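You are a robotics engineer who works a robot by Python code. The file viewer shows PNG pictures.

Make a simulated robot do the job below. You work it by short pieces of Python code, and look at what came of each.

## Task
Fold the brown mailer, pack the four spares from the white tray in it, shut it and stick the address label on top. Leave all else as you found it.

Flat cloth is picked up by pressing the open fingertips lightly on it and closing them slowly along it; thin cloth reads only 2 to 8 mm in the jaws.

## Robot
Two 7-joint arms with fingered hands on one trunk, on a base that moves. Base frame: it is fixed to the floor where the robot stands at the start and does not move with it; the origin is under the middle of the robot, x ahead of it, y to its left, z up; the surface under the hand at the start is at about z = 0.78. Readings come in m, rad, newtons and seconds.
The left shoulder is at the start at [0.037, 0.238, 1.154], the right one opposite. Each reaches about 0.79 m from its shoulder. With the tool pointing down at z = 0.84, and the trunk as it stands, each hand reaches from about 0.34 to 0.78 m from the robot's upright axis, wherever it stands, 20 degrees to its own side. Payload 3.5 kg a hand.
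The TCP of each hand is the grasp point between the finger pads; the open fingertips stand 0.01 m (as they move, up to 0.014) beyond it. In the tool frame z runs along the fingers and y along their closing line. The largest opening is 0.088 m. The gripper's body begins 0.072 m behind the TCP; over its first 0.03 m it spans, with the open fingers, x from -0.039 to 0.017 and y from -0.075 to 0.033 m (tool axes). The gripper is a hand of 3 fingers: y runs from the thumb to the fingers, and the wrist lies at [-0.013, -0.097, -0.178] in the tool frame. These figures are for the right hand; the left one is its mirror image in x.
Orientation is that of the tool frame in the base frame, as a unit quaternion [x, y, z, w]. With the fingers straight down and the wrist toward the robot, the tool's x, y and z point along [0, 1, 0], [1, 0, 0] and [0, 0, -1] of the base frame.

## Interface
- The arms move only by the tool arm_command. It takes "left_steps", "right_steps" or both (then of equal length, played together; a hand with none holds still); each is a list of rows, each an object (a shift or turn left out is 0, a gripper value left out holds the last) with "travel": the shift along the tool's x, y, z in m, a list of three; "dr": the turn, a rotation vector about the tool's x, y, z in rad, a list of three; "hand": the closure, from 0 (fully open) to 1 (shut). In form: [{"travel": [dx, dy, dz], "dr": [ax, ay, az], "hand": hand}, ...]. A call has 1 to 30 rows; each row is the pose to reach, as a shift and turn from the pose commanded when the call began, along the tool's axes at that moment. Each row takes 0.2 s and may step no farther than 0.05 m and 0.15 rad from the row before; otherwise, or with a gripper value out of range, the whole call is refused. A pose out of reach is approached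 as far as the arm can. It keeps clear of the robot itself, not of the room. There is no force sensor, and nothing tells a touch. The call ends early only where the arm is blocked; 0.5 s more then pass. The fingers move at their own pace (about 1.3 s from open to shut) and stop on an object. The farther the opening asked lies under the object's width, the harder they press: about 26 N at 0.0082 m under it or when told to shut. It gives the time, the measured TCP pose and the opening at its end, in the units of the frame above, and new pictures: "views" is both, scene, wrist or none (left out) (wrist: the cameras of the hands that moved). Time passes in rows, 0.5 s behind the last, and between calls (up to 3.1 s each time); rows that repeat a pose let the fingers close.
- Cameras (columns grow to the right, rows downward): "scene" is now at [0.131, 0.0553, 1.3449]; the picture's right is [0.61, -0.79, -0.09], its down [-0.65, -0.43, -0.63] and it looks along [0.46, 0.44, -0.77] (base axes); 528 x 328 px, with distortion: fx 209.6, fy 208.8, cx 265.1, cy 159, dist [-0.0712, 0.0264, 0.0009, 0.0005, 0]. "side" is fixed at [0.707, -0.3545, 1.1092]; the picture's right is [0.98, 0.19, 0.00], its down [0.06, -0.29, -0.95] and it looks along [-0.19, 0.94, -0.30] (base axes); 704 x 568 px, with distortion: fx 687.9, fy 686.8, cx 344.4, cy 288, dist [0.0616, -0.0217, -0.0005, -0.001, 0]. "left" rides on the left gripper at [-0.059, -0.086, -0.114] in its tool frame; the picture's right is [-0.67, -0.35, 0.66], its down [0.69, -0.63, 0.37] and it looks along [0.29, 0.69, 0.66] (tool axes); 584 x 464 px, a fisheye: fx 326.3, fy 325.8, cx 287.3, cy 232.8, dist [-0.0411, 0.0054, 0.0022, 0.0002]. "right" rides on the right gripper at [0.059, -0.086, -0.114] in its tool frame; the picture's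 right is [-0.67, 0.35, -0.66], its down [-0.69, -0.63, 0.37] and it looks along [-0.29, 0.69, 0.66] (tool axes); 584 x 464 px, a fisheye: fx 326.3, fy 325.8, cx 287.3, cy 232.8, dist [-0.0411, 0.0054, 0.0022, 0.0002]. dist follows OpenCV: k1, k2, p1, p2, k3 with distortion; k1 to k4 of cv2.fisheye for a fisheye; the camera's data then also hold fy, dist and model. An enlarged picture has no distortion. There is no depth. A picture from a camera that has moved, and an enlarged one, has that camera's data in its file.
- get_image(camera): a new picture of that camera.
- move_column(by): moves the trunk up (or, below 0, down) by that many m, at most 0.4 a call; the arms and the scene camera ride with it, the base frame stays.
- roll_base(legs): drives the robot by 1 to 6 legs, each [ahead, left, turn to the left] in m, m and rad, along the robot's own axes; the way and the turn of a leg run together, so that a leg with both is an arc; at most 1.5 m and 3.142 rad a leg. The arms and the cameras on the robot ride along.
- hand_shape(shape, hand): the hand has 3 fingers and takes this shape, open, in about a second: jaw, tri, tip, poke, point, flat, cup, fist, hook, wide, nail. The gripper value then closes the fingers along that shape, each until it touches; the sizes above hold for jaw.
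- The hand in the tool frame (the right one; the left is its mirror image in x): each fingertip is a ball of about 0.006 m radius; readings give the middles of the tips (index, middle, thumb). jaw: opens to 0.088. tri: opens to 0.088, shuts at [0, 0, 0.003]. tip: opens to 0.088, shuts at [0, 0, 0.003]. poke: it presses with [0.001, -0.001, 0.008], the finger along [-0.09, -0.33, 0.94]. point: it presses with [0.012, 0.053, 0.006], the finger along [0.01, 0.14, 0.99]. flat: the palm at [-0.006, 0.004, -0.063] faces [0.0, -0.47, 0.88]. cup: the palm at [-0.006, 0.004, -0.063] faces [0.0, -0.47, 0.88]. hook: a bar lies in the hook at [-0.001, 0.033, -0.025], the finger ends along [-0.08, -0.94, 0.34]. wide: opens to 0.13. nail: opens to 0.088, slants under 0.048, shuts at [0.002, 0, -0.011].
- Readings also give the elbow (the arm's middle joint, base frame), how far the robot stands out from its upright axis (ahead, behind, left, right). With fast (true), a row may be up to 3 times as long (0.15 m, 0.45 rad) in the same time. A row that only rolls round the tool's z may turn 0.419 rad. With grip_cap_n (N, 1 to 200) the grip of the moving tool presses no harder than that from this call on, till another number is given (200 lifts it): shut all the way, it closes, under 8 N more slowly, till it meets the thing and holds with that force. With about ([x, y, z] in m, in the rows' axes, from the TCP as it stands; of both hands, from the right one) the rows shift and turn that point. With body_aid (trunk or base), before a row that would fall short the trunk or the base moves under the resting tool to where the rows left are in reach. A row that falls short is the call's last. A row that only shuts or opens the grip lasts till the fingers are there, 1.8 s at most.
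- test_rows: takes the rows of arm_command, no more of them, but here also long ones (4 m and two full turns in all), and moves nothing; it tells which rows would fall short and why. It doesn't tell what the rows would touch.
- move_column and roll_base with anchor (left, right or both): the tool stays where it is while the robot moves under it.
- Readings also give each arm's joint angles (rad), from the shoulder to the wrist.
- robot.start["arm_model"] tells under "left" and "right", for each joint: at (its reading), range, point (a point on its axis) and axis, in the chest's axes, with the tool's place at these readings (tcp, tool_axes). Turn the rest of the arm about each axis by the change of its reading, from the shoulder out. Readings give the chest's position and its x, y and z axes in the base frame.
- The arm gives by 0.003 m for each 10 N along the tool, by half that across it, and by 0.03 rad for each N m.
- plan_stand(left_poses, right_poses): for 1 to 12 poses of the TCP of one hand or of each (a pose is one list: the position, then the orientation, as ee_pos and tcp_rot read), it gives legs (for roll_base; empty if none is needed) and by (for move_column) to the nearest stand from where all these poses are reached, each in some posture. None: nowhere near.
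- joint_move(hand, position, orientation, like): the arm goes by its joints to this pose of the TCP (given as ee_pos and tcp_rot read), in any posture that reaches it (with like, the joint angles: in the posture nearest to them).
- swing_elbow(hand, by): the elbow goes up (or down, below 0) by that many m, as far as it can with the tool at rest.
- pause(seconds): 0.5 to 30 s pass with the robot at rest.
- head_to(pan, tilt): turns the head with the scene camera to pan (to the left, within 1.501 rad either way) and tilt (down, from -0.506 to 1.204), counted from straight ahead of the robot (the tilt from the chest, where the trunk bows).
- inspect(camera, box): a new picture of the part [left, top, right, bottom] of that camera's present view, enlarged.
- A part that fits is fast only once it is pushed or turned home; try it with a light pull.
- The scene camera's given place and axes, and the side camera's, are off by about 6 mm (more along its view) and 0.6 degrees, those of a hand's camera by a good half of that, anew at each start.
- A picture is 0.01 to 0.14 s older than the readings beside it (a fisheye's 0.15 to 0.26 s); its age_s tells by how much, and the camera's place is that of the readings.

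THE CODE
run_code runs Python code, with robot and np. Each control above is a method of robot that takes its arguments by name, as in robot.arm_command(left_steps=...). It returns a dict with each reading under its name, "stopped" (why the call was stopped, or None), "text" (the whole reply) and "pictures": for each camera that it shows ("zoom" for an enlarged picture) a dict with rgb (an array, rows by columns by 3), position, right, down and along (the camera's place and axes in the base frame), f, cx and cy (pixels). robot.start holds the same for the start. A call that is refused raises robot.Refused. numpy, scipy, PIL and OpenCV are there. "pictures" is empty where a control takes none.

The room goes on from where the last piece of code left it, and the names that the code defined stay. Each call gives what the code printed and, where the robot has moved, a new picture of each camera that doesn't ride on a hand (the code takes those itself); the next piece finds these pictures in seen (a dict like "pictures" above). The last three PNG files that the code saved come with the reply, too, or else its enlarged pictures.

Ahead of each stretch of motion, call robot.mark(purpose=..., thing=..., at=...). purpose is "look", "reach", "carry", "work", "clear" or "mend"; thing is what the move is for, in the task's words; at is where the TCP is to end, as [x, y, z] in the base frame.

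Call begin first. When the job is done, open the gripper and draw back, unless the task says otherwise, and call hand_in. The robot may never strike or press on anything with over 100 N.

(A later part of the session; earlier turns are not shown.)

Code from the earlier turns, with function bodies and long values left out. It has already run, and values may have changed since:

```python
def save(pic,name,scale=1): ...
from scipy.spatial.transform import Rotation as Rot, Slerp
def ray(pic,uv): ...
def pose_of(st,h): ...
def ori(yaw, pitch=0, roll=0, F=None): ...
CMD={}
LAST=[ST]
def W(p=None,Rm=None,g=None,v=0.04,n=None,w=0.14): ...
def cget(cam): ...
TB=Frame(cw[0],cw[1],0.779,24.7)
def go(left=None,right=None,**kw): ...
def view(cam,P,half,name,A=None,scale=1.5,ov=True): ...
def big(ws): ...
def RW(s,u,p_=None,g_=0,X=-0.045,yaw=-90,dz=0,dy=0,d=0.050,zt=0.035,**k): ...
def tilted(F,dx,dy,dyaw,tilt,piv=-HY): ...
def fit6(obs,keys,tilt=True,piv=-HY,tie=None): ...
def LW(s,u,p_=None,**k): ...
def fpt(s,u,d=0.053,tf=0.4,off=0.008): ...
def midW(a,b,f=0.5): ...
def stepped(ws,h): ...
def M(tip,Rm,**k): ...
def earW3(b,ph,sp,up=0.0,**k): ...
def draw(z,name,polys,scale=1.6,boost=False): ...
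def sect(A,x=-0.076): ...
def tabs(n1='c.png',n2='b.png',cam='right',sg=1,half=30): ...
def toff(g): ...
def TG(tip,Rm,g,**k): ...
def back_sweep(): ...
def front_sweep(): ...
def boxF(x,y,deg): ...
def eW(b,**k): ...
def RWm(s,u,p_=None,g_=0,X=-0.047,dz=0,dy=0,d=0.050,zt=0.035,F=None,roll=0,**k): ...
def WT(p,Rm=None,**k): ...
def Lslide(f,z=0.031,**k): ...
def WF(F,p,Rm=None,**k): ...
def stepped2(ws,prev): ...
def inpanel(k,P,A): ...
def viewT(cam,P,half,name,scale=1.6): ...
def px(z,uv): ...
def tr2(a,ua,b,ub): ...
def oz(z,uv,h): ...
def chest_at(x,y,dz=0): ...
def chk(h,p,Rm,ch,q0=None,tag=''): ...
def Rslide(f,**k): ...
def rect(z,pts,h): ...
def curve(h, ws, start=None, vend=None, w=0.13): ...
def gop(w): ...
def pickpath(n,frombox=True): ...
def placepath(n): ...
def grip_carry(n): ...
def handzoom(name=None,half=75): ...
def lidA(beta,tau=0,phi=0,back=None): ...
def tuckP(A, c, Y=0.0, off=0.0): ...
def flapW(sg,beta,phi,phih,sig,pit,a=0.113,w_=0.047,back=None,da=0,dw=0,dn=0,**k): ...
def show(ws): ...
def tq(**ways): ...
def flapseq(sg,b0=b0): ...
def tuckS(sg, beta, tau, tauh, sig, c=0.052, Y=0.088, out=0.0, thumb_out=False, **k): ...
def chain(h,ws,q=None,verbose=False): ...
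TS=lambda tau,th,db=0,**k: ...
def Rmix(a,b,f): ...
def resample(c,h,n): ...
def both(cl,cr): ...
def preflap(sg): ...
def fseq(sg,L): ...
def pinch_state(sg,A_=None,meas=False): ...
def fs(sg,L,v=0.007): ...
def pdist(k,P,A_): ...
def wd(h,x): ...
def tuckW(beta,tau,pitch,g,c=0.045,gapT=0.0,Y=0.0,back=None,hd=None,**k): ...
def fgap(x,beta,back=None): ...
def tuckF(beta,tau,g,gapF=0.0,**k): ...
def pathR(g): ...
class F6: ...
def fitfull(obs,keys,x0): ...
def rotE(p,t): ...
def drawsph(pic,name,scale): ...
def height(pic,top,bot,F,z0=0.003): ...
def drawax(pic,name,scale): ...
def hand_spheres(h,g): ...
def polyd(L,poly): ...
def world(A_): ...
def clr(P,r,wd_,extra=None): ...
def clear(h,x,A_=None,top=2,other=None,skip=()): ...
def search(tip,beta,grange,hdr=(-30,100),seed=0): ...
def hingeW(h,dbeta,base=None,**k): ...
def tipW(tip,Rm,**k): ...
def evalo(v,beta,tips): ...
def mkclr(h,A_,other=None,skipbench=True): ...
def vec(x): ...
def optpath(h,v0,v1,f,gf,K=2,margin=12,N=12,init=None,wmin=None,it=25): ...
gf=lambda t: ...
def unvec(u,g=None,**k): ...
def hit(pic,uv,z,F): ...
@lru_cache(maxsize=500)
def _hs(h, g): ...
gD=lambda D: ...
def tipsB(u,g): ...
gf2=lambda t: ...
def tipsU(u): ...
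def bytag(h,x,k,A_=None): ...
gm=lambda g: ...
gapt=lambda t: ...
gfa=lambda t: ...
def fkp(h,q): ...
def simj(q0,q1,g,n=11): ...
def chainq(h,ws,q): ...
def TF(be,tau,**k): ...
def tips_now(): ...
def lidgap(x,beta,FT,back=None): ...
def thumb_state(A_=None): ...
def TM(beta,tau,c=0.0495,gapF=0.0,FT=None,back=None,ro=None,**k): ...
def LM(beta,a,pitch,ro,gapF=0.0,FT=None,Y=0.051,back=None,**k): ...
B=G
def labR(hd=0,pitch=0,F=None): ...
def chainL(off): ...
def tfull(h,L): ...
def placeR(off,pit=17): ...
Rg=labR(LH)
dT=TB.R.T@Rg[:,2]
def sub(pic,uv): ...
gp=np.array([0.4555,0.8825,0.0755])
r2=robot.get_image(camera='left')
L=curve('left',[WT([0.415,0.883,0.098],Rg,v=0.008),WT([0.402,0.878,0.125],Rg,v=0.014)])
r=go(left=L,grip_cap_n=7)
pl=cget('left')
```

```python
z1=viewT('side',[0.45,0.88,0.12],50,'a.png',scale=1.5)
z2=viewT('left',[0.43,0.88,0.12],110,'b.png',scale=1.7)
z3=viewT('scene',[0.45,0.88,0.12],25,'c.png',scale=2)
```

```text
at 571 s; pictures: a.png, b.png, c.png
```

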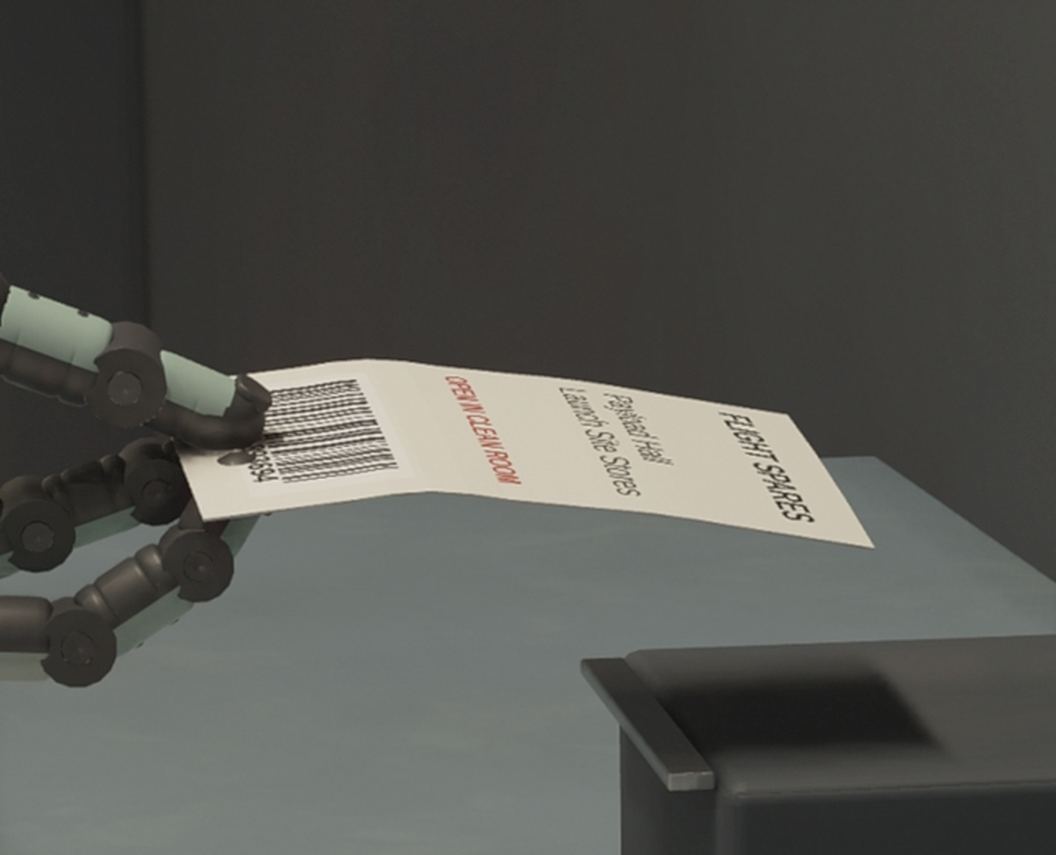

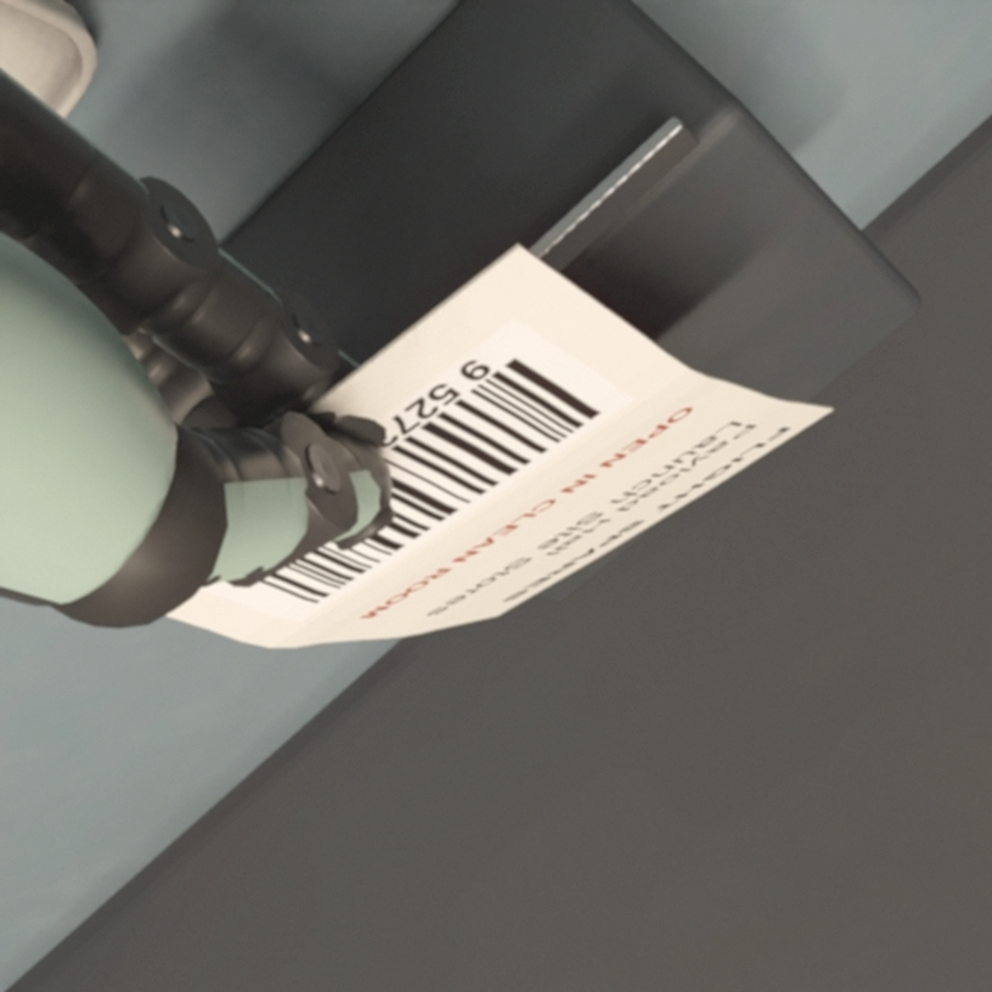

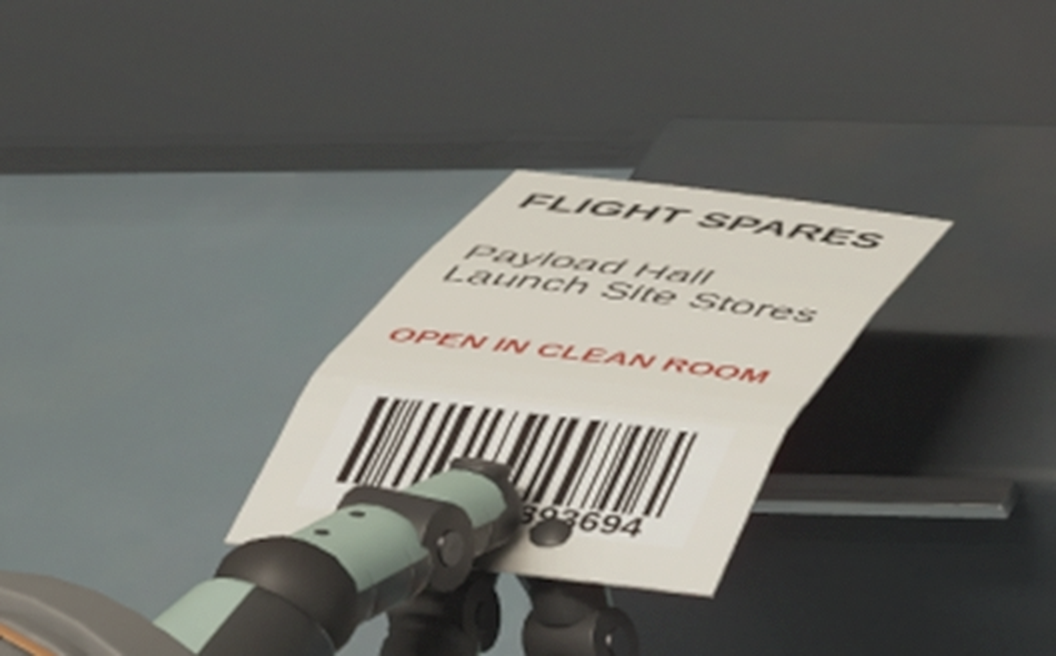

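```python
from scipy.optimize import least_squares
LW,LL=0.076,0.115
def labpts(x):
    # x: near-edge middle (world), rotvec of first strip (X along, Y left, Z up), two droop angles
    P=np.array(x[:3]); Rm=Rot.from_rotvec(x[3:6]).as_matrix(); out={}
    for i in range(4):
        out['l%d'%i]=P+Rm[:,1]*LW/2; out['r%d'%i]=P-Rm[:,1]*LW/2; out['m%d'%i]=P.copy()
        if i<3:
            if i>0: Rm=Rm@Rot.from_euler('y',x[5+i]).as_matrix()
            P=P+Rm[:,0]*LL/3
    return out
def labfit(obs,x0):
    def f(x):
        L=labpts(x); e=[]
        for pic,k,uv,w in obs:
            d=ray(pic,sub(pic,uv)); v=L[k]-pic['position']; e+=list(w*np.cross(v,d/np.linalg.norm(d)))
        return np.r_[np.array(e)*1000,0.5*(x[6:]-x0[6:])]
    s=least_squares(f,x0); return s.x,np.round(np.linalg.norm(s.fun[:-2].reshape(-1,3),axis=1),1)
obs=[(z1,'r0',(205,521),1),(z1,'r1',(430,491),.4),(z1,'r3',(874,548),1),(z1,'l3',(789,414),1),(z1,'l1',(372,359),.4),
     (z2,'l0',(519,243),1),(z2,'l3',(834,409),1),(z2,'r3',(499,616),1),(z2,'l1',(690,370),.4),(z2,'r1',(280,649),.4),
     (z3,'l0',(224,541),.6),(z3,'r0',(714,597),.6),(z3,'l3',(515,169),.6),(z3,'r3',(954,222),.6)]
x0=np.r_[TB.w([0.394,0.877,0.124]),Rot.from_matrix(TB.R).as_rotvec(),0.2,0.07]
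xl,res=labfit(obs,x0); print(res,np.degrees(xl[6:]))
p,Q=pose_of(LAST[0],'left'); Q=Q.as_matrix()
LP=labpts(xl)
LT={k:Q.T@(v-p) for k,v in LP.items()}
for k in LP: print(k,np.round(TB.b(LP[k])*1000,1),'tool',np.round(LT[k]*1000,1))
RL=Q.T@Rot.from_rotvec(xl[3:6]).as_matrix()
print('strip1 in T: yaw,pitch,roll',Rot.from_matrix(TB.R.T@Q@RL).as_euler('ZYX',degrees=True))
```

```text
[0.5 0.4 2.2 2.1 0.4 0.7 1.9 1.9 0.1 0.5 1.1 1.1 0.9 1. ] [ 9.72059661 17.32979903]
l0 [397.5 914.5 129.1] tool [-37.2  -4.6  -6.1]
r0 [395.3 839.3 118.5] tool [38.   6.2 -4.8]
m0 [396.4 876.9 123.8] tool [ 0.4  0.8 -5.4]
l1 [435.5 912.8 133.5] tool [-37.2  -9.   32. ]
r1 [433.3 837.6 122.9] tool [38.   1.7 33.3]
m1 [434.4 875.2 128.2] tool [ 0.4 -3.7 32.7]
l2 [473.8 911.9 131.5] tool [-38.2  -7.1  70.3]
r2 [471.6 836.7 120.9] tool [37.1  3.6 71.6]
m2 [472.7 874.3 126.2] tool [-0.5 -1.7 70.9]
l3 [509.8 912.8 118.2] tool [-40.7   6.1 106.2]
r3 [507.6 837.5 107.6] tool [ 34.6  16.8 107.5]
m3 [508.7 875.1 112.9] tool [ -3.   11.4 106.8]
strip1 in T: yaw,pitch,roll [-2.61411767 -6.5820365   8.06330593]
at 571 s; pictures: none, as the robot has not moved
```

```python
LY=-0.006; XF=0.0625; ZL=0.0815
m0T=LT['m0'].copy()
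def layR(th,yaw=0): return B.R@Rot.from_euler('ZY',[yaw,th],degrees=True).as_matrix()@RL.T
def layW(th,a2,a3,dz=0,dx=0,yaw=0,g=1.0,**k):
    s=LL/3; an=np.radians([th,a2,a3])
    m0=np.array([XF+dx-s*np.cos(an).sum(),LY,ZL+dz+s*np.sin(an).sum()])
    Rm=layR(th,yaw); return W(B.b(B.w(m0)-Rm@m0T),Rm,g,**k)
hov=layW(14,27,30,dz=0.015); td=layW(14,27,30); lay=layW(36,14,0)
qL=np.array(LAST[0]['left_joint angles']); qR=np.array(LAST[0]['right_joint angles'])
R0=CMD['left'][1]
path=[WT([0.33,0.74,0.16],Rmix(R0,hov['R'],0.3)),WT([0.19,0.50,0.17],Rmix(R0,hov['R'],0.75)),hov,td,lay]
for x in (hov,td,lay): print(np.round(B.b(x['p'])*1000,1),clear('left',x,top=3), round(wd('left',x),3))
print(chainq('left',path,qL))
res=[]
for yaw in (60,75,90,105,120):
  for pit in (0,10,20):
    for roll in (0,10,20):
        x=W([0.044,LY,0.092],ori(yaw,pit,roll),gm(0.95))
        c=clear('right',x,top=4,other=lay); co=[a for a in c if a[1] not in('lid','back','bench')][:1]
        cq=chainq('right',[W([0.04,-0.08,0.16],ori(60)),x],qR)
        res.append((yaw,pit,roll,c[:3],cq[0][-1]))
for a in res: print(a)
```

```text
[-36.7  -5.6 141.1] [(38, 'lid', 'finger'), (40, 'tuck', 'finger'), (42, 'front', 'finger')] 0.438
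[-36.7  -5.6 126.1] [(23, 'lid', 'finger'), (25, 'tuck', 'finger'), (27, 'front', 'finger')] 0.441
[-39.6  -5.6 110.2] [(16, 'lid', 'finger'), (22, 'tuck', 'finger'), (25, 'front', 'finger')] 0.466
([(0, 0.57, 4), (0, 0.35, 4), (0, 0.48, 2), (0, 0.47, 2), (0, 0.52, 2)], array([ 1.56,  0.12, -1.33,  1.53,  1.72, -1.79, -0.67]))
(60, 0, 0, [(2, 'lid', 'thumb'), (10, 'other hand', 'cam'), (20, 'back', 'finger')], (0, 0.71, 4))
(60, 0, 10, [(0, 'lid', 'finger'), (20, 'back', 'finger'), (29, 'other hand', 'cam')], (0, 0.71, 5))
(60, 0, 20, [(-1, 'lid', 'finger'), (18, 'back', 'finger'), (51, 'other hand', 'cam')], (0, 0.44, 5))
(60, 10, 0, [(0, 'lid', 'thumb'), (20, 'back', 'finger'), (23, 'other hand', 'cam')], (0, 0.68, 4))
(60, 10, 10, [(0, 'lid', 'thumb'), (20, 'back', 'finger'), (37, 'other hand', 'cam')], (0, 0.67, 5))
(60, 10, 20, [(0, 'lid', 'finger'), (19, 'back', 'finger'), (53, 'other hand', 'cam')], (0, 0.4, 5))
(60, 20, 0, [(-1, 'lid', 'thumb'), (21, 'back', 'finger'), (38, 'other hand', 'cam')], (0, 0.68, 4))
(60, 20, 10, [(-1, 'lid', 'thumb'), (21, 'back', 'finger'), (47, 'other hand', 'cam')], (0, 0.55, 5))
(60, 20, 20, [(-1, 'lid', 'thumb'), (20, 'back', 'finger'), (58, 'other hand', 'thumb1')], (0, 0.32, 5))
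(75, 0, 0, [(2, 'lid', 'finger'), (21, 'back', 'finger'), (37, 'other hand', 'cam')], (0, 0.74, 5))
(75, 0, 10, [(0, 'lid', 'finger'), (21, 'back', 'finger'), (55, 'other hand', 'cam')], (0, 0.49, 5))
(75, 0, 20, [(-1, 'lid', 'finger'), (20, 'back', 'finger'), (65, 'other hand', 'thumb')], (0, 0.26, 5))
(75, 10, 0, [(0, 'lid', 'thumb'), (22, 'back', 'finger'), (55, 'other hand', 'cam')], (0, 0.61, 5))
(75, 10, 10, [(0, 'lid', 'thumb'), (21, 'back', 'finger'), (62, 'other hand', 'thumb1')], (0, 0.39, 5))
(75, 10, 20, [(0, 'lid', 'finger'), (21, 'back', 'finger'), (64, 'other hand', 'thumb')], (0, 0.2, 5))
(75, 20, 0, [(-1, 'lid', 'thumb'), (22, 'back', 'finger'), (59, 'other hand', 'thumb2')], (0, 0.42, 5))
(75, 20, 10, [(-1, 'lid', 'thumb'), (22, 'back', 'finger'), (62, 'other hand', 'thumb1')], (0, 0.26, 5))
(75, 20, 20, [(-1, 'lid', 'thumb'), (22, 'back', 'finger'), (63, 'tR', 'flange')], (0, 0.11, 5))
(90, 0, 0, [(2, 'lid', 'finger'), (23, 'back', 'finger'), (61, 'other hand', 'finger')], (0, 0.52, 5))
(90, 0, 10, [(0, 'lid', 'finger'), (23, 'back', 'finger'), (63, 'other hand', 'finger')], (0, 0.32, 5))
(90, 0, 20, [(-1, 'lid', 'finger'), (23, 'back', 'finger'), (63, 'other hand', 'finger')], (0, 0.13, 5))
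(90, 10, 0, [(0, 'lid', 'thumb'), (24, 'back', 'finger'), (60, 'other hand', 'finger')], (0, 0.37, 5))
(90, 10, 10, [(0, 'lid', 'thumb'), (23, 'back', 'finger'), (62, 'other hand', 'finger')], (0, 0.2, 5))
(90, 10, 20, [(0, 'lid', 'finger'), (23, 'back', 'finger'), (63, 'other hand', 'finger')], (0, 0.05, 5))
(90, 20, 0, [(-1, 'lid', 'thumb'), (24, 'back', 'finger'), (59, 'other hand', 'finger')], (0, 0.2, 5))
(90, 20, 10, [(-1, 'lid', 'thumb'), (24, 'back', 'finger'), (62, 'other hand', 'finger')], (0, 0.08, 5))
(90, 20, 20, [(-1, 'lid', 'thumb'), (24, 'back', 'finger'), (63, 'other hand', 'finger')], (0, 0.0, 5))
(105, 0, 0, [(2, 'lid', 'finger'), (26, 'back', 'finger'), (55, 'other hand', 'finger')], (0, 0.37, 5))
(105, 0, 10, [(0, 'lid', 'finger'), (26, 'back', 'finger'), (58, 'other hand', 'finger')], (0, 0.2, 5))
(105, 0, 20, [(-1, 'lid', 'finger'), (26, 'back', 'finger'), (60, 'other hand', 'finger')], (0, 0.04, 5))
(105, 10, 0, [(0, 'lid', 'thumb'), (26, 'back', 'finger'), (55, 'other hand', 'finger')], (0, 0.2, 5))
(105, 10, 10, [(0, 'lid', 'thumb'), (26, 'back', 'finger'), (59, 'other hand', 'finger')], (0, 0.07, 5))
(105, 10, 20, [(0, 'lid', 'finger'), (26, 'back', 'finger'), (61, 'other hand', 'finger')], (0, 0.0, 5))
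(105, 20, 0, [(-1, 'lid', 'thumb'), (27, 'back', 'finger'), (56, 'other hand', 'finger')], (0, 0.04, 5))
(105, 20, 10, [(-1, 'lid', 'thumb'), (26, 'back', 'finger'), (60, 'other hand', 'finger')], (0, 0.0, 5))
(105, 20, 20, [(-1, 'lid', 'thumb'), (26, 'back', 'finger'), (61, 'other hand', 'finger')], (0, 0.0, 5))
(120, 0, 0, [(2, 'lid', 'finger'), (27, 'back', 'thumb'), (48, 'other hand', 'finger')], (0, 0.25, 5))
(120, 0, 10, [(0, 'lid', 'finger'), (28, 'back', 'thumb'), (53, 'other hand', 'finger')], (0, 0.11, 5))
(120, 0, 20, [(-1, 'lid', 'finger'), (27, 'back', 'thumb'), (56, 'other hand', 'finger')], (0, 0.0, 5))
(120, 10, 0, [(0, 'lid', 'thumb'), (27, 'back', 'thumb'), (51, 'other hand', 'finger')], (0, 0.07, 5))
(120, 10, 10, [(0, 'lid', 'thumb'), (27, 'back', 'thumb'), (55, 'other hand', 'finger')], (0, 0.0, 5))
(120, 10, 20, [(0, 'lid', 'finger'), (26, 'back', 'thumb'), (58, 'other hand', 'finger')], (0, 0.0, 5))
(120, 20, 0, [(-1, 'lid', 'thumb'), (25, 'back', 'thumb'), (53, 'other hand', 'finger')], (0, 0.0, 5))
(120, 20, 10, [(-1, 'lid', 'thumb'), (25, 'back', 'thumb'), (57, 'other hand', 'finger')], (0, 0.0, 5))
(120, 20, 20, [(-1, 'lid', 'thumb'), (24, 'back', 'thumb'), (59, 'other hand', 'finger')], (0, 0.0, 5))
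at 571 s; pictures: none, as the robot has not moved
```

```python
hov=layW(14,27,30,dz=0.015,v=0.022)
L=curve('left',[WT([0.385,0.855,0.14],Rmix(R0,hov['R'],0.06),v=0.018),WT([0.32,0.73,0.165],Rmix(R0,hov['R'],0.33),v=0.04),WT([0.19,0.47,0.165],Rmix(R0,hov['R'],0.82),v=0.04),hov])
print(len(L),tq(left=L))
oth=W([0.04,-0.08,0.16],ori(60),gm(0.95))
print(min(clear('left',x,top=1,other=oth)[0] for x in L))
lowest=[]
for x in L:
    P=np.array([B.b(x['p']+x['R']@v) for v in LT.values()]); lowest.append(round(float(P[:,2].min()),3))
print(lowest)
robot.mark(purpose='carry',thing='address label',at=hov['p'].tolist())
r=go(left=L)
save(cget('scene'),'scene.png',2)
z1=view('side',[0.0,0,0.10],190,'a.png',scale=1.5,ov=False)
z3=view('scene',[0.0,0,0.09],70,'c.png',scale=2,ov=False)
```

```text
20 every row is in reach
(38, 'lid', 'finger')
[0.116, 0.122, 0.128, 0.135, 0.138, 0.137, 0.135, 0.133, 0.13, 0.128, 0.126, 0.124, 0.122, 0.121, 0.118, 0.114, 0.109, 0.104, 0.098, 0.092]
left B [-35.   -6.8 140.3] ypr [-178.1  -69.1    8.1] err [ 1.7 -1.2 -0.8] [-0.2  0.1 -0.1] gap 0.0002 q [ 1.76  0.08 -1.53  1.67  1.54 -1.82 -0.36]
    tipsB [[-33.3, -2.1, 137.1], [-34.1, -16.8, 135.4], [-31.4, -6.7, 144.8]] tool [[-5.0, 1.7, 2.6], [9.3, 5.6, 2.8], [0.7, -5.5, 1.8]]
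right B [ 41.1 -82.5 160.9] ypr [60.  -0.1  0. ] err [ 1.1 -2.5  0.9] [-0.1  0.1  0. ] gap 0.0069 q [ 1.43  1.32 -1.39  1.83  2.15 -0.87 -0.28]
    tipsB [[41.3, -72.3, 157.9], [53.5, -78.9, 158.0], [37.3, -90.7, 158.9]] tool [[4.9, 8.9, 3.0], [-8.9, 9.3, 2.9], [-0.8, -9.0, 2.0]]
at 576 s; pictures: scene, side, scene.png, a.png, c.png
```

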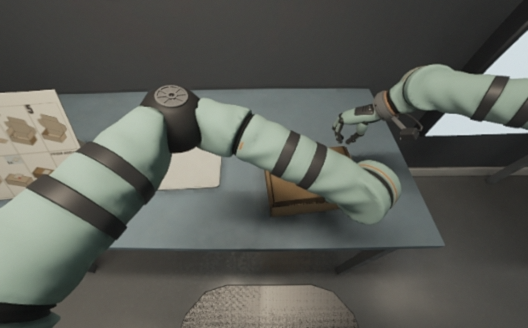

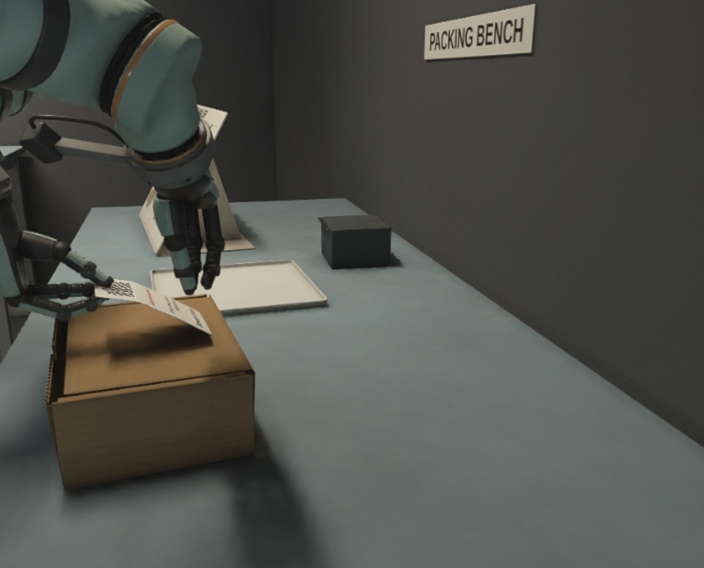

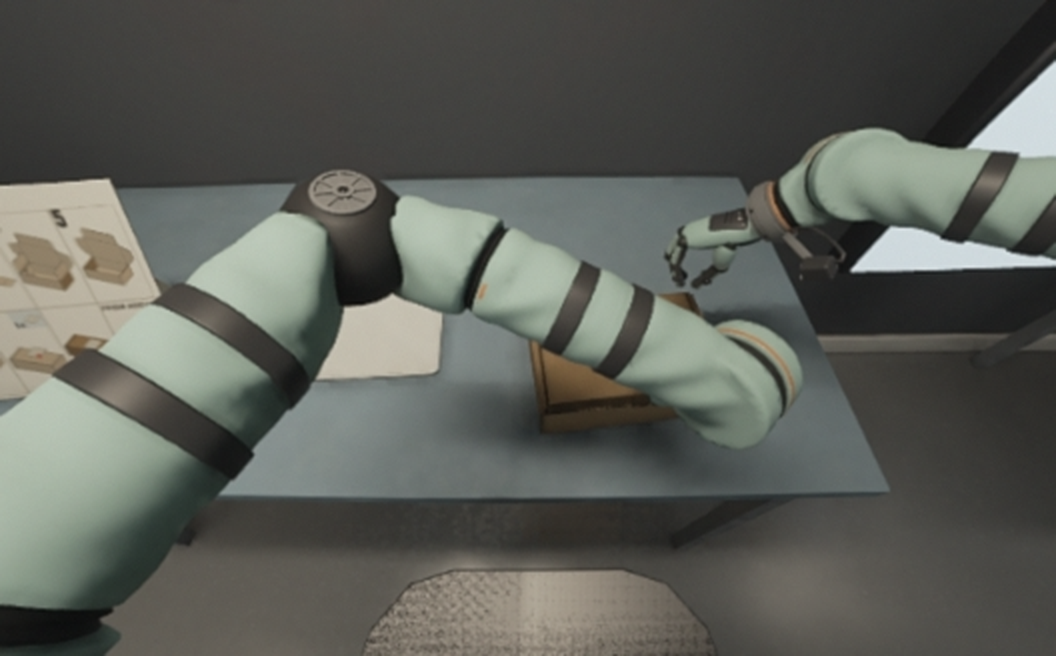

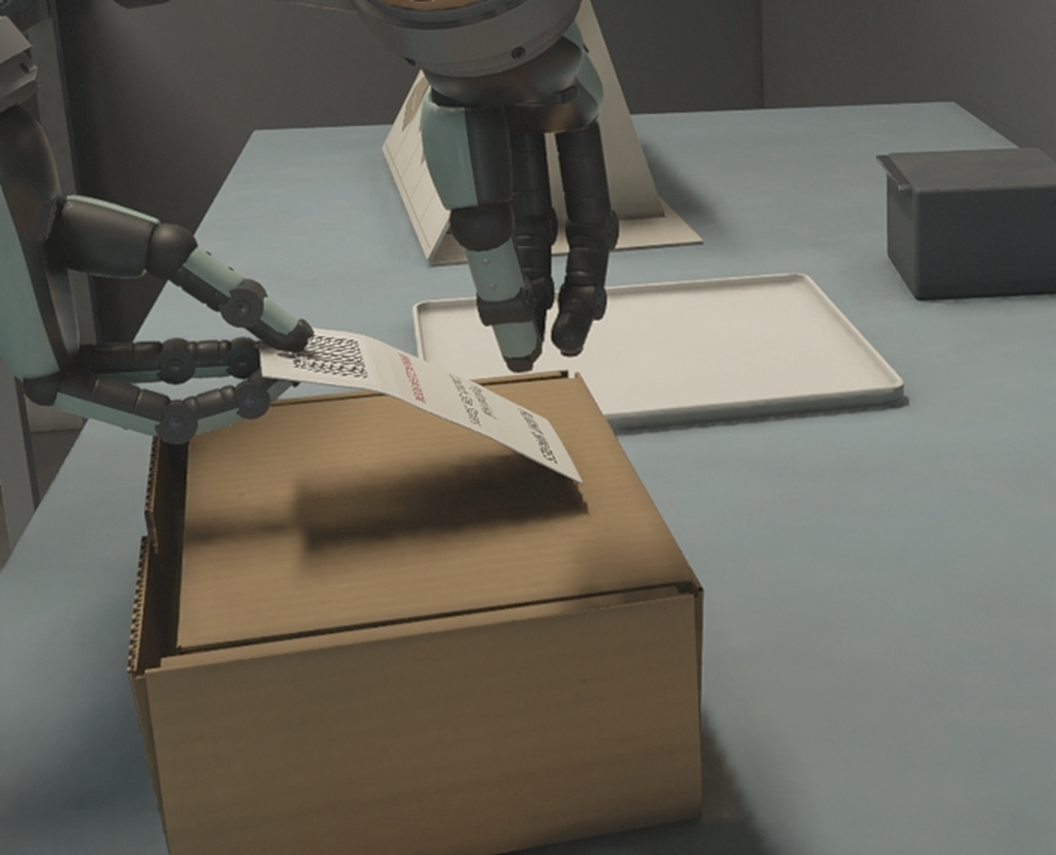

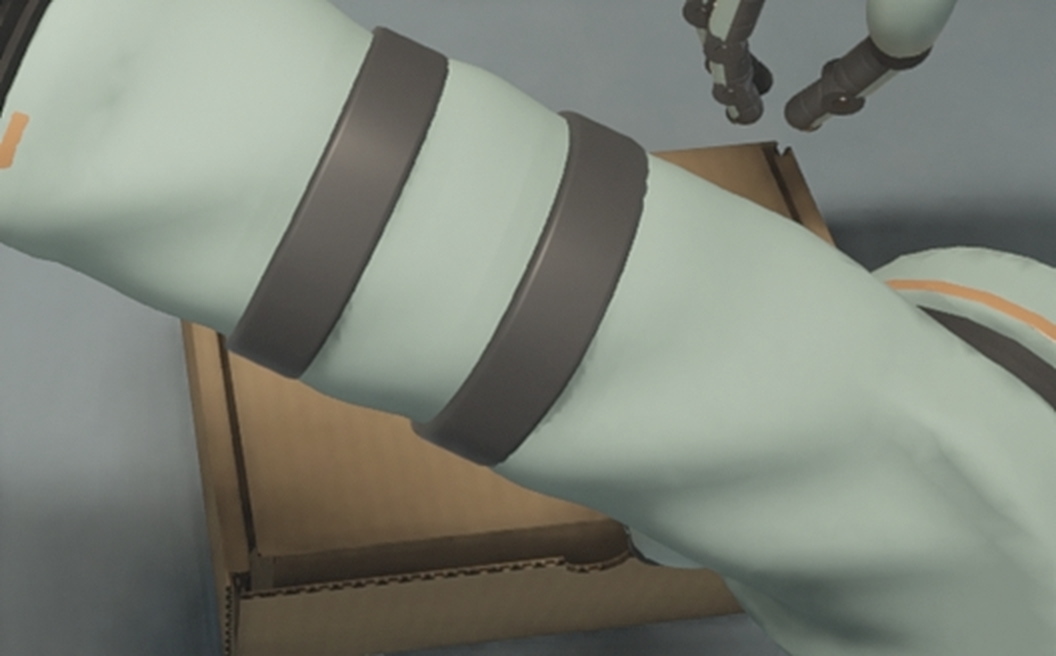

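```python
z1=view('side',[0.005,-0.005,0.11],100,'a.png',scale=1.5,ov=False)
z2=view('right',[0.005,-0.005,0.10],150,'b.png',scale=1.7,ov=False)
z3=view('left',[0.005,-0.005,0.10],170,'c.png',scale=1.7,ov=False)
```

```text
at 576 s; pictures: a.png, b.png, c.png
```

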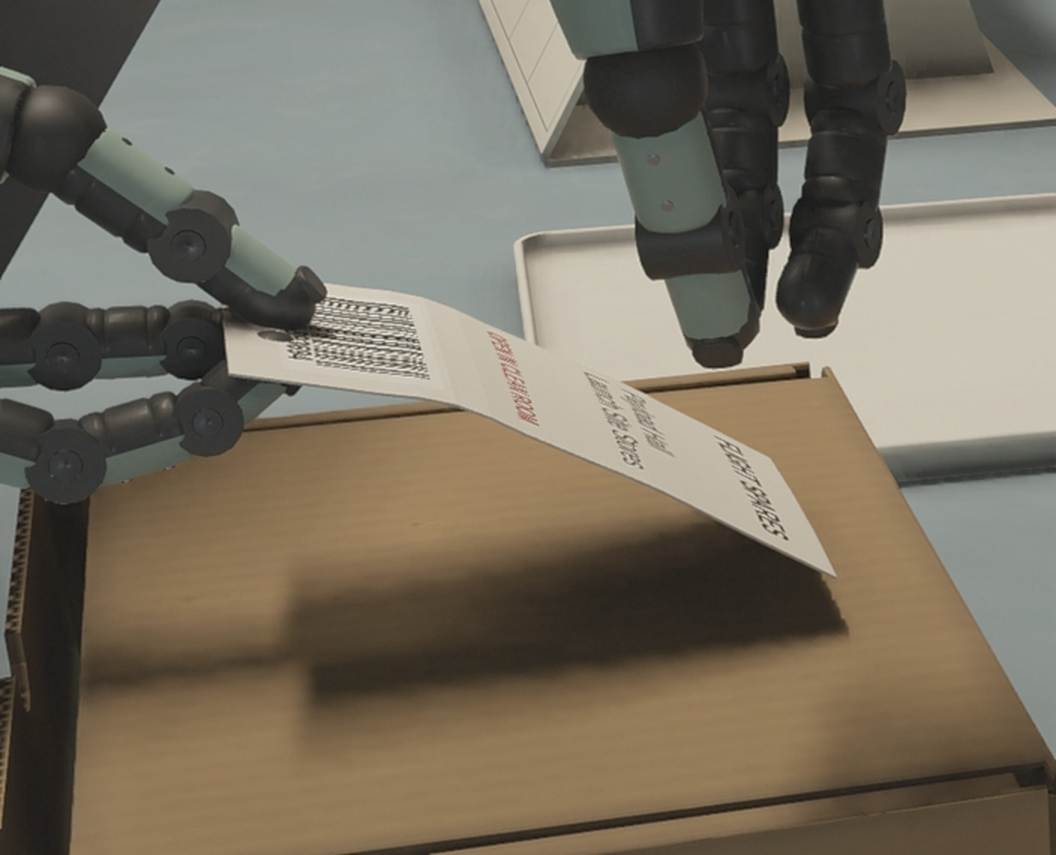

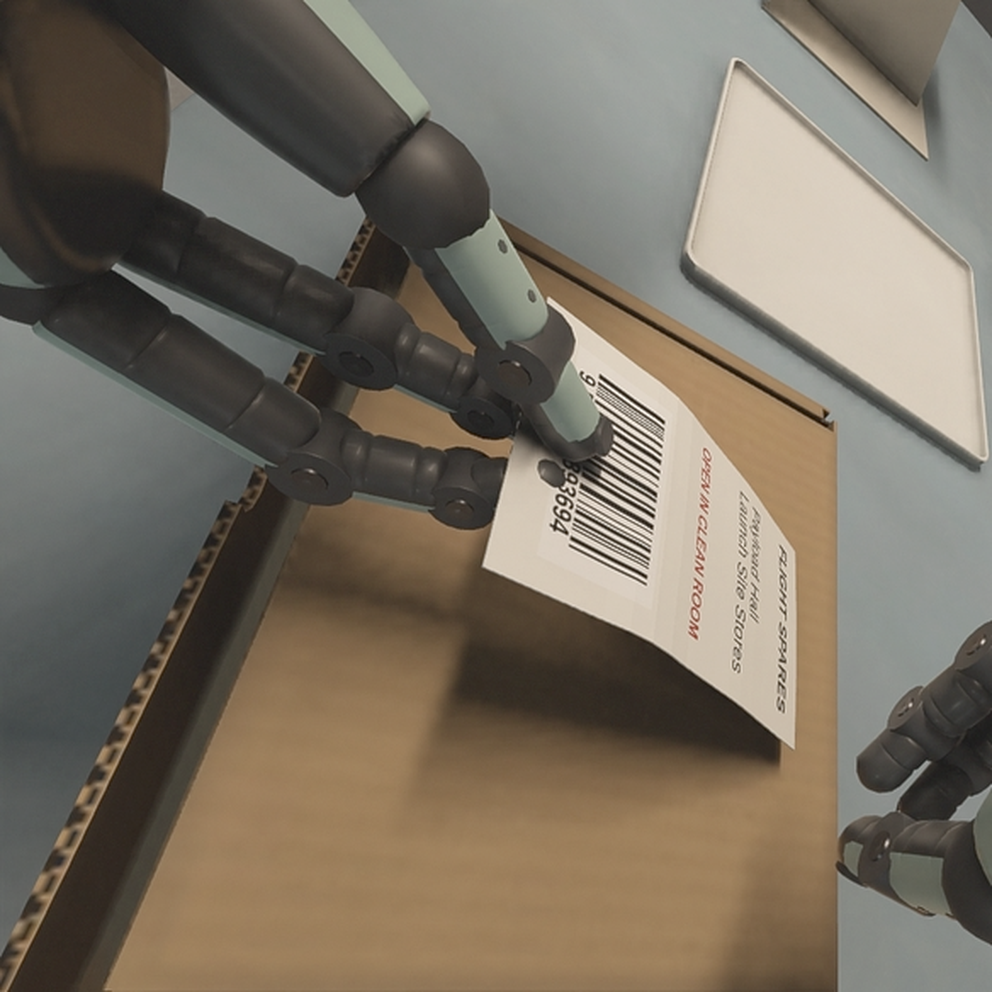

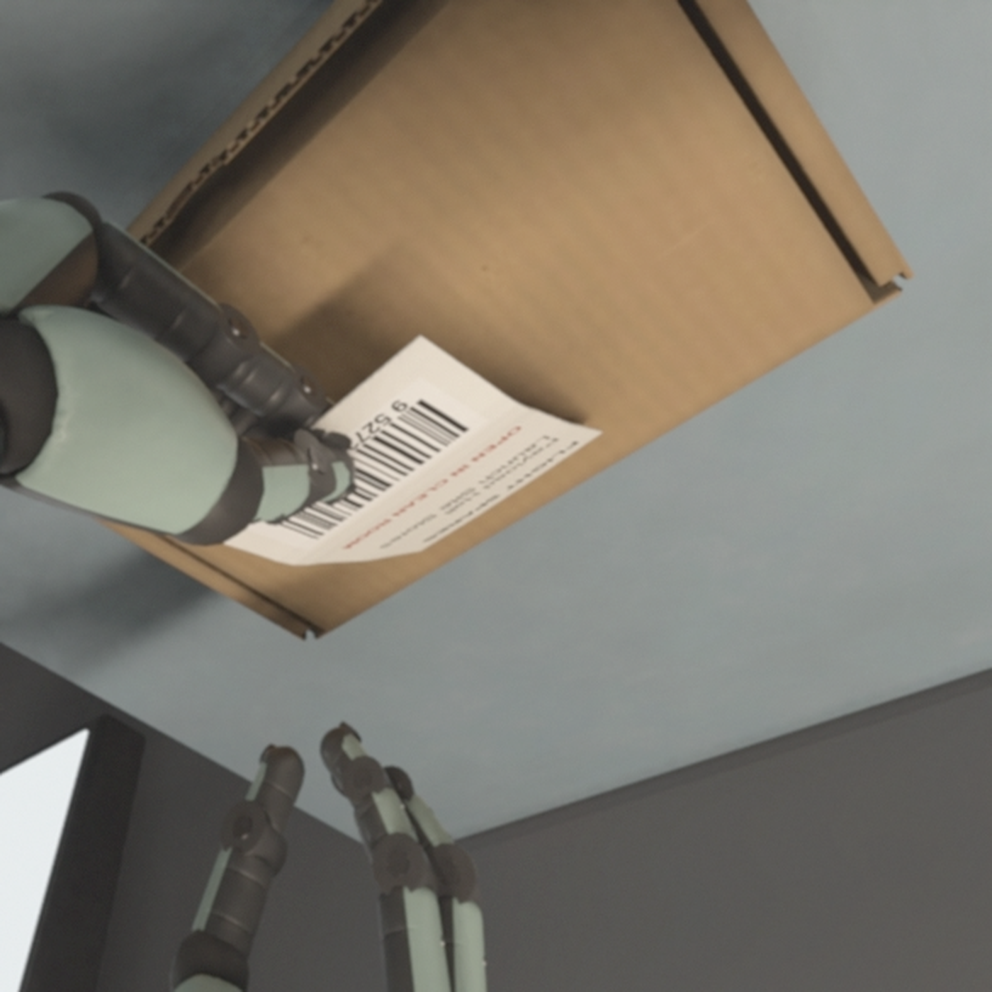

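```python
obs=[(z1,'r0',(228,374),1),(z1,'r1',(458,403),.4),(z1,'r3',(836,576),1),(z1,'l3',(770,457),1),(z1,'l1',(428,298),.4),
     (z2,'l0',(550,298),1),(z2,'r0',(483,567),1),(z2,'l3',(795,548),1),(z2,'r3',(794,749),1),(z2,'r1',(660,645),.4),
     (z3,'l0',(421,336),.5),(z3,'l3',(602,432),.5),(z3,'r3',(423,550),.5)]
p,Q=pose_of(LAST[0],'left'); Q=Q.as_matrix()
x0=np.r_[p+Q@m0T,Rot.from_matrix(Q@RL).as_rotvec(),0.22,0.07]
xl,res=labfit(obs,x0); print(res,np.degrees(xl[6:]))
LP=labpts(xl)
for k in LP: print(k,np.round(B.b(LP[k])*1000,1),'tool',np.round(Q.T@(LP[k]-p)*1000,1))
print('strip1 in B: yaw,pitch,roll',Rot.from_matrix(B.R.T@Rot.from_rotvec(xl[3:6]).as_matrix()).as_euler('ZYX',degrees=True))
# lid edges as seen by the same cameras
print(np.round(hit(z1,(1040,768),0.0812,B)*1000),np.round(hit(z1,(823,380),0.0812,B)*1000),np.round(hit(z1,(72,800),0.0812,B)*1000),np.round(hit(z2,(836,430),0.0812,B)*1000),np.round(hit(z2,(836,900),0.0812,B)*1000),np.round(hit(z2,(140,900),0.0812,B)*1000))
```

```text
[0.7 0.3 0.3 0.3 0.3 0.4 0.4 0.7 0.7 0.6 0.5 0.4 0.7] [ 8.35384553 20.54330847]
l0 [-42.3  31.7 140.1] tool [-38.3  -2.7  -7.5]
r0 [-40.7 -44.3 141.2] tool [37.1  6.5 -5. ]
m0 [-41.5  -6.3 140.7] tool [-0.6  1.9 -6.2]
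l1 [ -5.1  32.3 130.7] tool [-39.   -7.3  30.6]
r1 [ -3.6 -43.7 131.9] tool [36.4  2.  33.1]
m1 [ -4.3  -5.7 131.3] tool [-1.3 -2.7 31.8]
l2 [ 30.3  32.8 116.1] tool [-40.4  -6.3  68.9]
r2 [ 31.9 -43.2 117.3] tool [35.   2.9 71.4]
m2 [ 31.1  -5.2 116.7] tool [-2.7 -1.7 70.1]
l3 [58.4 32.9 90. ] tool [-43.4   7.9 104.3]
r3 [ 59.9 -43.1  91.1] tool [ 32.   17.2 106.8]
m3 [59.1 -5.1 90.5] tool [ -5.7  12.6 105.6]
strip1 in B: yaw,pitch,roll [ 0.93176459 14.10008557 -0.90806626]
[  81. -118.   81.] [ 81. 107.  81.] [-72. -77.  81.] [ 83. 114.  81.] [ 83. -86.  81.] [-72. -97.  81.]
at 576 s; pictures: none, as the robot has not moved
```

```python
from scipy.optimize import fsolve
m0T=np.array([-0.0003,0.0015,-0.0059]); LL=0.1145
def statics(th,n):
    def f(v):
        t2,t3=v; c2,c3=np.cos(np.radians([t2,t3]))
        return [t3-t2-(5-n)*c3, t2-th-(10*(1.5*c2+0.5*c3)-n*(c2+c3))]
    return fsolve(f,[th+10,th+10])
RL0=RL.copy(); RL=RL@Rot.from_euler('ZX',[0.7,-0.7],degrees=True).as_matrix()
ws=[]
for th,n in ((15,0),(20,5),(26,10),(31,15)):
    t2,t3=statics(th,n); x=layW(th,t2,t3,v=0.007,w=0.06); ws.append(x); print(th,n,round(t2,1),round(t3,1),np.round(B.b(x['p'])*1000,1))
lay=layW(35,12.5,0,v=0.006,w=0.05); ws.append(lay); print(np.round(B.b(lay['p'])*1000,1),clear('left',lay,top=2))
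cl=curve('left',ws)
Rp=ori(80)
cr=curve('right',[W([0.041,-0.035,0.142],Rmix(CMD['right'][1],Rp,0.6),v=0.02),W([0.041,-0.008,0.112],Rp,v=0.015)])
cl,cr=both(cl,cr); print(len(cl),tq(left=cl,right=cr))
for a,b in zip(cl,cr): print(np.round(B.b(a['p'])*1000),np.round(B.b(b['p'])*1000),clear('right',dict(b,g=gm(0.95)),top=2,other=a))
```

```text
15 0 31.8 35.9 [-31.7  -6.3 133.1]
20 5 28.8 28.8 [-34.3  -6.3 130. ]
26 10 25.8 21.2 [-36.   -6.3 126.8]
31 15 21.2 11.4 [-37.6  -6.3 120.1]
[-38.8  -6.3 108.9] [(14, 'lid', 'finger'), (20, 'tuck', 'finger')]
8 every row is in reach
[-32.  -6. 135.] [ 40. -66. 156.] [(66, 'lid', 'thumb'), (72, 'back', 'finger')]
[-33.  -6. 132.] [ 41. -54. 151.] [(61, 'lid', 'thumb'), (66, 'other hand', 'finger')]
[-35.  -6. 130.] [ 41. -43. 146.] [(56, 'lid', 'thumb'), (62, 'other hand', 'finger')]
[-35.  -6. 128.] [ 41. -33. 141.] [(51, 'lid', 'thumb'), (59, 'back', 'finger')]
[-36.  -6. 125.] [ 41. -25. 134.] [(44, 'lid', 'thumb'), (53, 'back', 'finger')]
[-38.  -6. 121.] [ 41. -19. 128.] [(37, 'lid', 'finger'), (47, 'back', 'finger')]
[-38.  -6. 115.] [ 41. -13. 120.] [(30, 'lid', 'finger'), (41, 'back', 'finger')]
[-39.  -6. 109.] [ 41.  -8. 112.] [(22, 'lid', 'finger'), (35, 'back', 'finger')]
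at 576 s; pictures: scene, side
```

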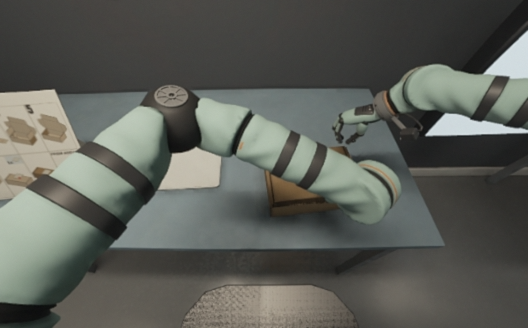

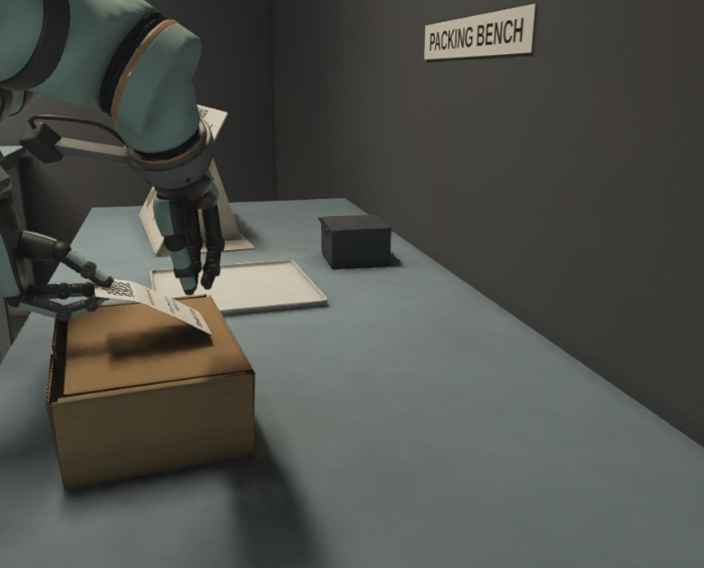

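```python
ws=[]
for th,n,dx in ((15,0,0.0),(20,5,0.0),(26,10,-0.0005),(31,15,-0.001)):
    t2,t3=statics(th,n); ws.append(layW(th,t2,t3,dx=dx,v=0.006,w=0.06))
lay=layW(35,12.5,0,dx=-0.002,v=0.005,w=0.05); ws.append(lay)
cl=curve('left',ws)
cr=curve('right',[W([0.041,-0.035,0.142],Rmix(CMD['right'][1],Rp,0.6),v=0.02),W([0.041,-0.008,0.112],Rp,v=0.015)])
cl,cr=both(cl,cr); print(len(cl),tq(left=cl,right=cr))
robot.mark(purpose='carry',thing='address label',at=lay['p'].tolist())
r=go(left=cl,right=cr)
z1=view('side',[0.005,-0.005,0.10],100,'a.png',scale=1.5,ov=False)
z2=view('right',[0.005,-0.005,0.085],190,'b.png',scale=1.7,ov=False)
z3=view('left',[0.005,-0.005,0.09],170,'c.png',scale=1.7,ov=False)
```

```text
9 every row is in reach
left B [-39.5  -5.6 108.5] ypr [-176.1  -47.9    6.3] err [ 1.2  0.7 -0.4] [0.2 0.2 0.1] gap 0.0002 q [ 1.63  0.13 -1.41  1.53  1.74 -1.7  -0.68]
    tipsB [[-39.1, -0.9, 105.0], [-40.5, -15.6, 103.5], [-34.5, -5.6, 111.4]] tool [[-5.0, 1.7, 2.6], [9.3, 5.6, 2.8], [0.7, -5.5, 1.8]]
right B [ 40.2  -7.9 111.4] ypr [80.2  0.   0.1] err [-0.8  0.1 -0.6] [0.  0.1 0.2] gap 0.0069 q [ 1.36  1.06 -1.34  1.69  2.22 -0.98 -0.55]
    tipsB [[36.9, 1.7, 108.4], [50.6, -0.3, 108.5], [39.5, -16.9, 109.4]] tool [[4.9, 8.9, 3.0], [-8.9, 9.3, 2.9], [-0.8, -9.0, 2.0]]
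at 578 s; pictures: scene, side, a.png, b.png, c.png
```

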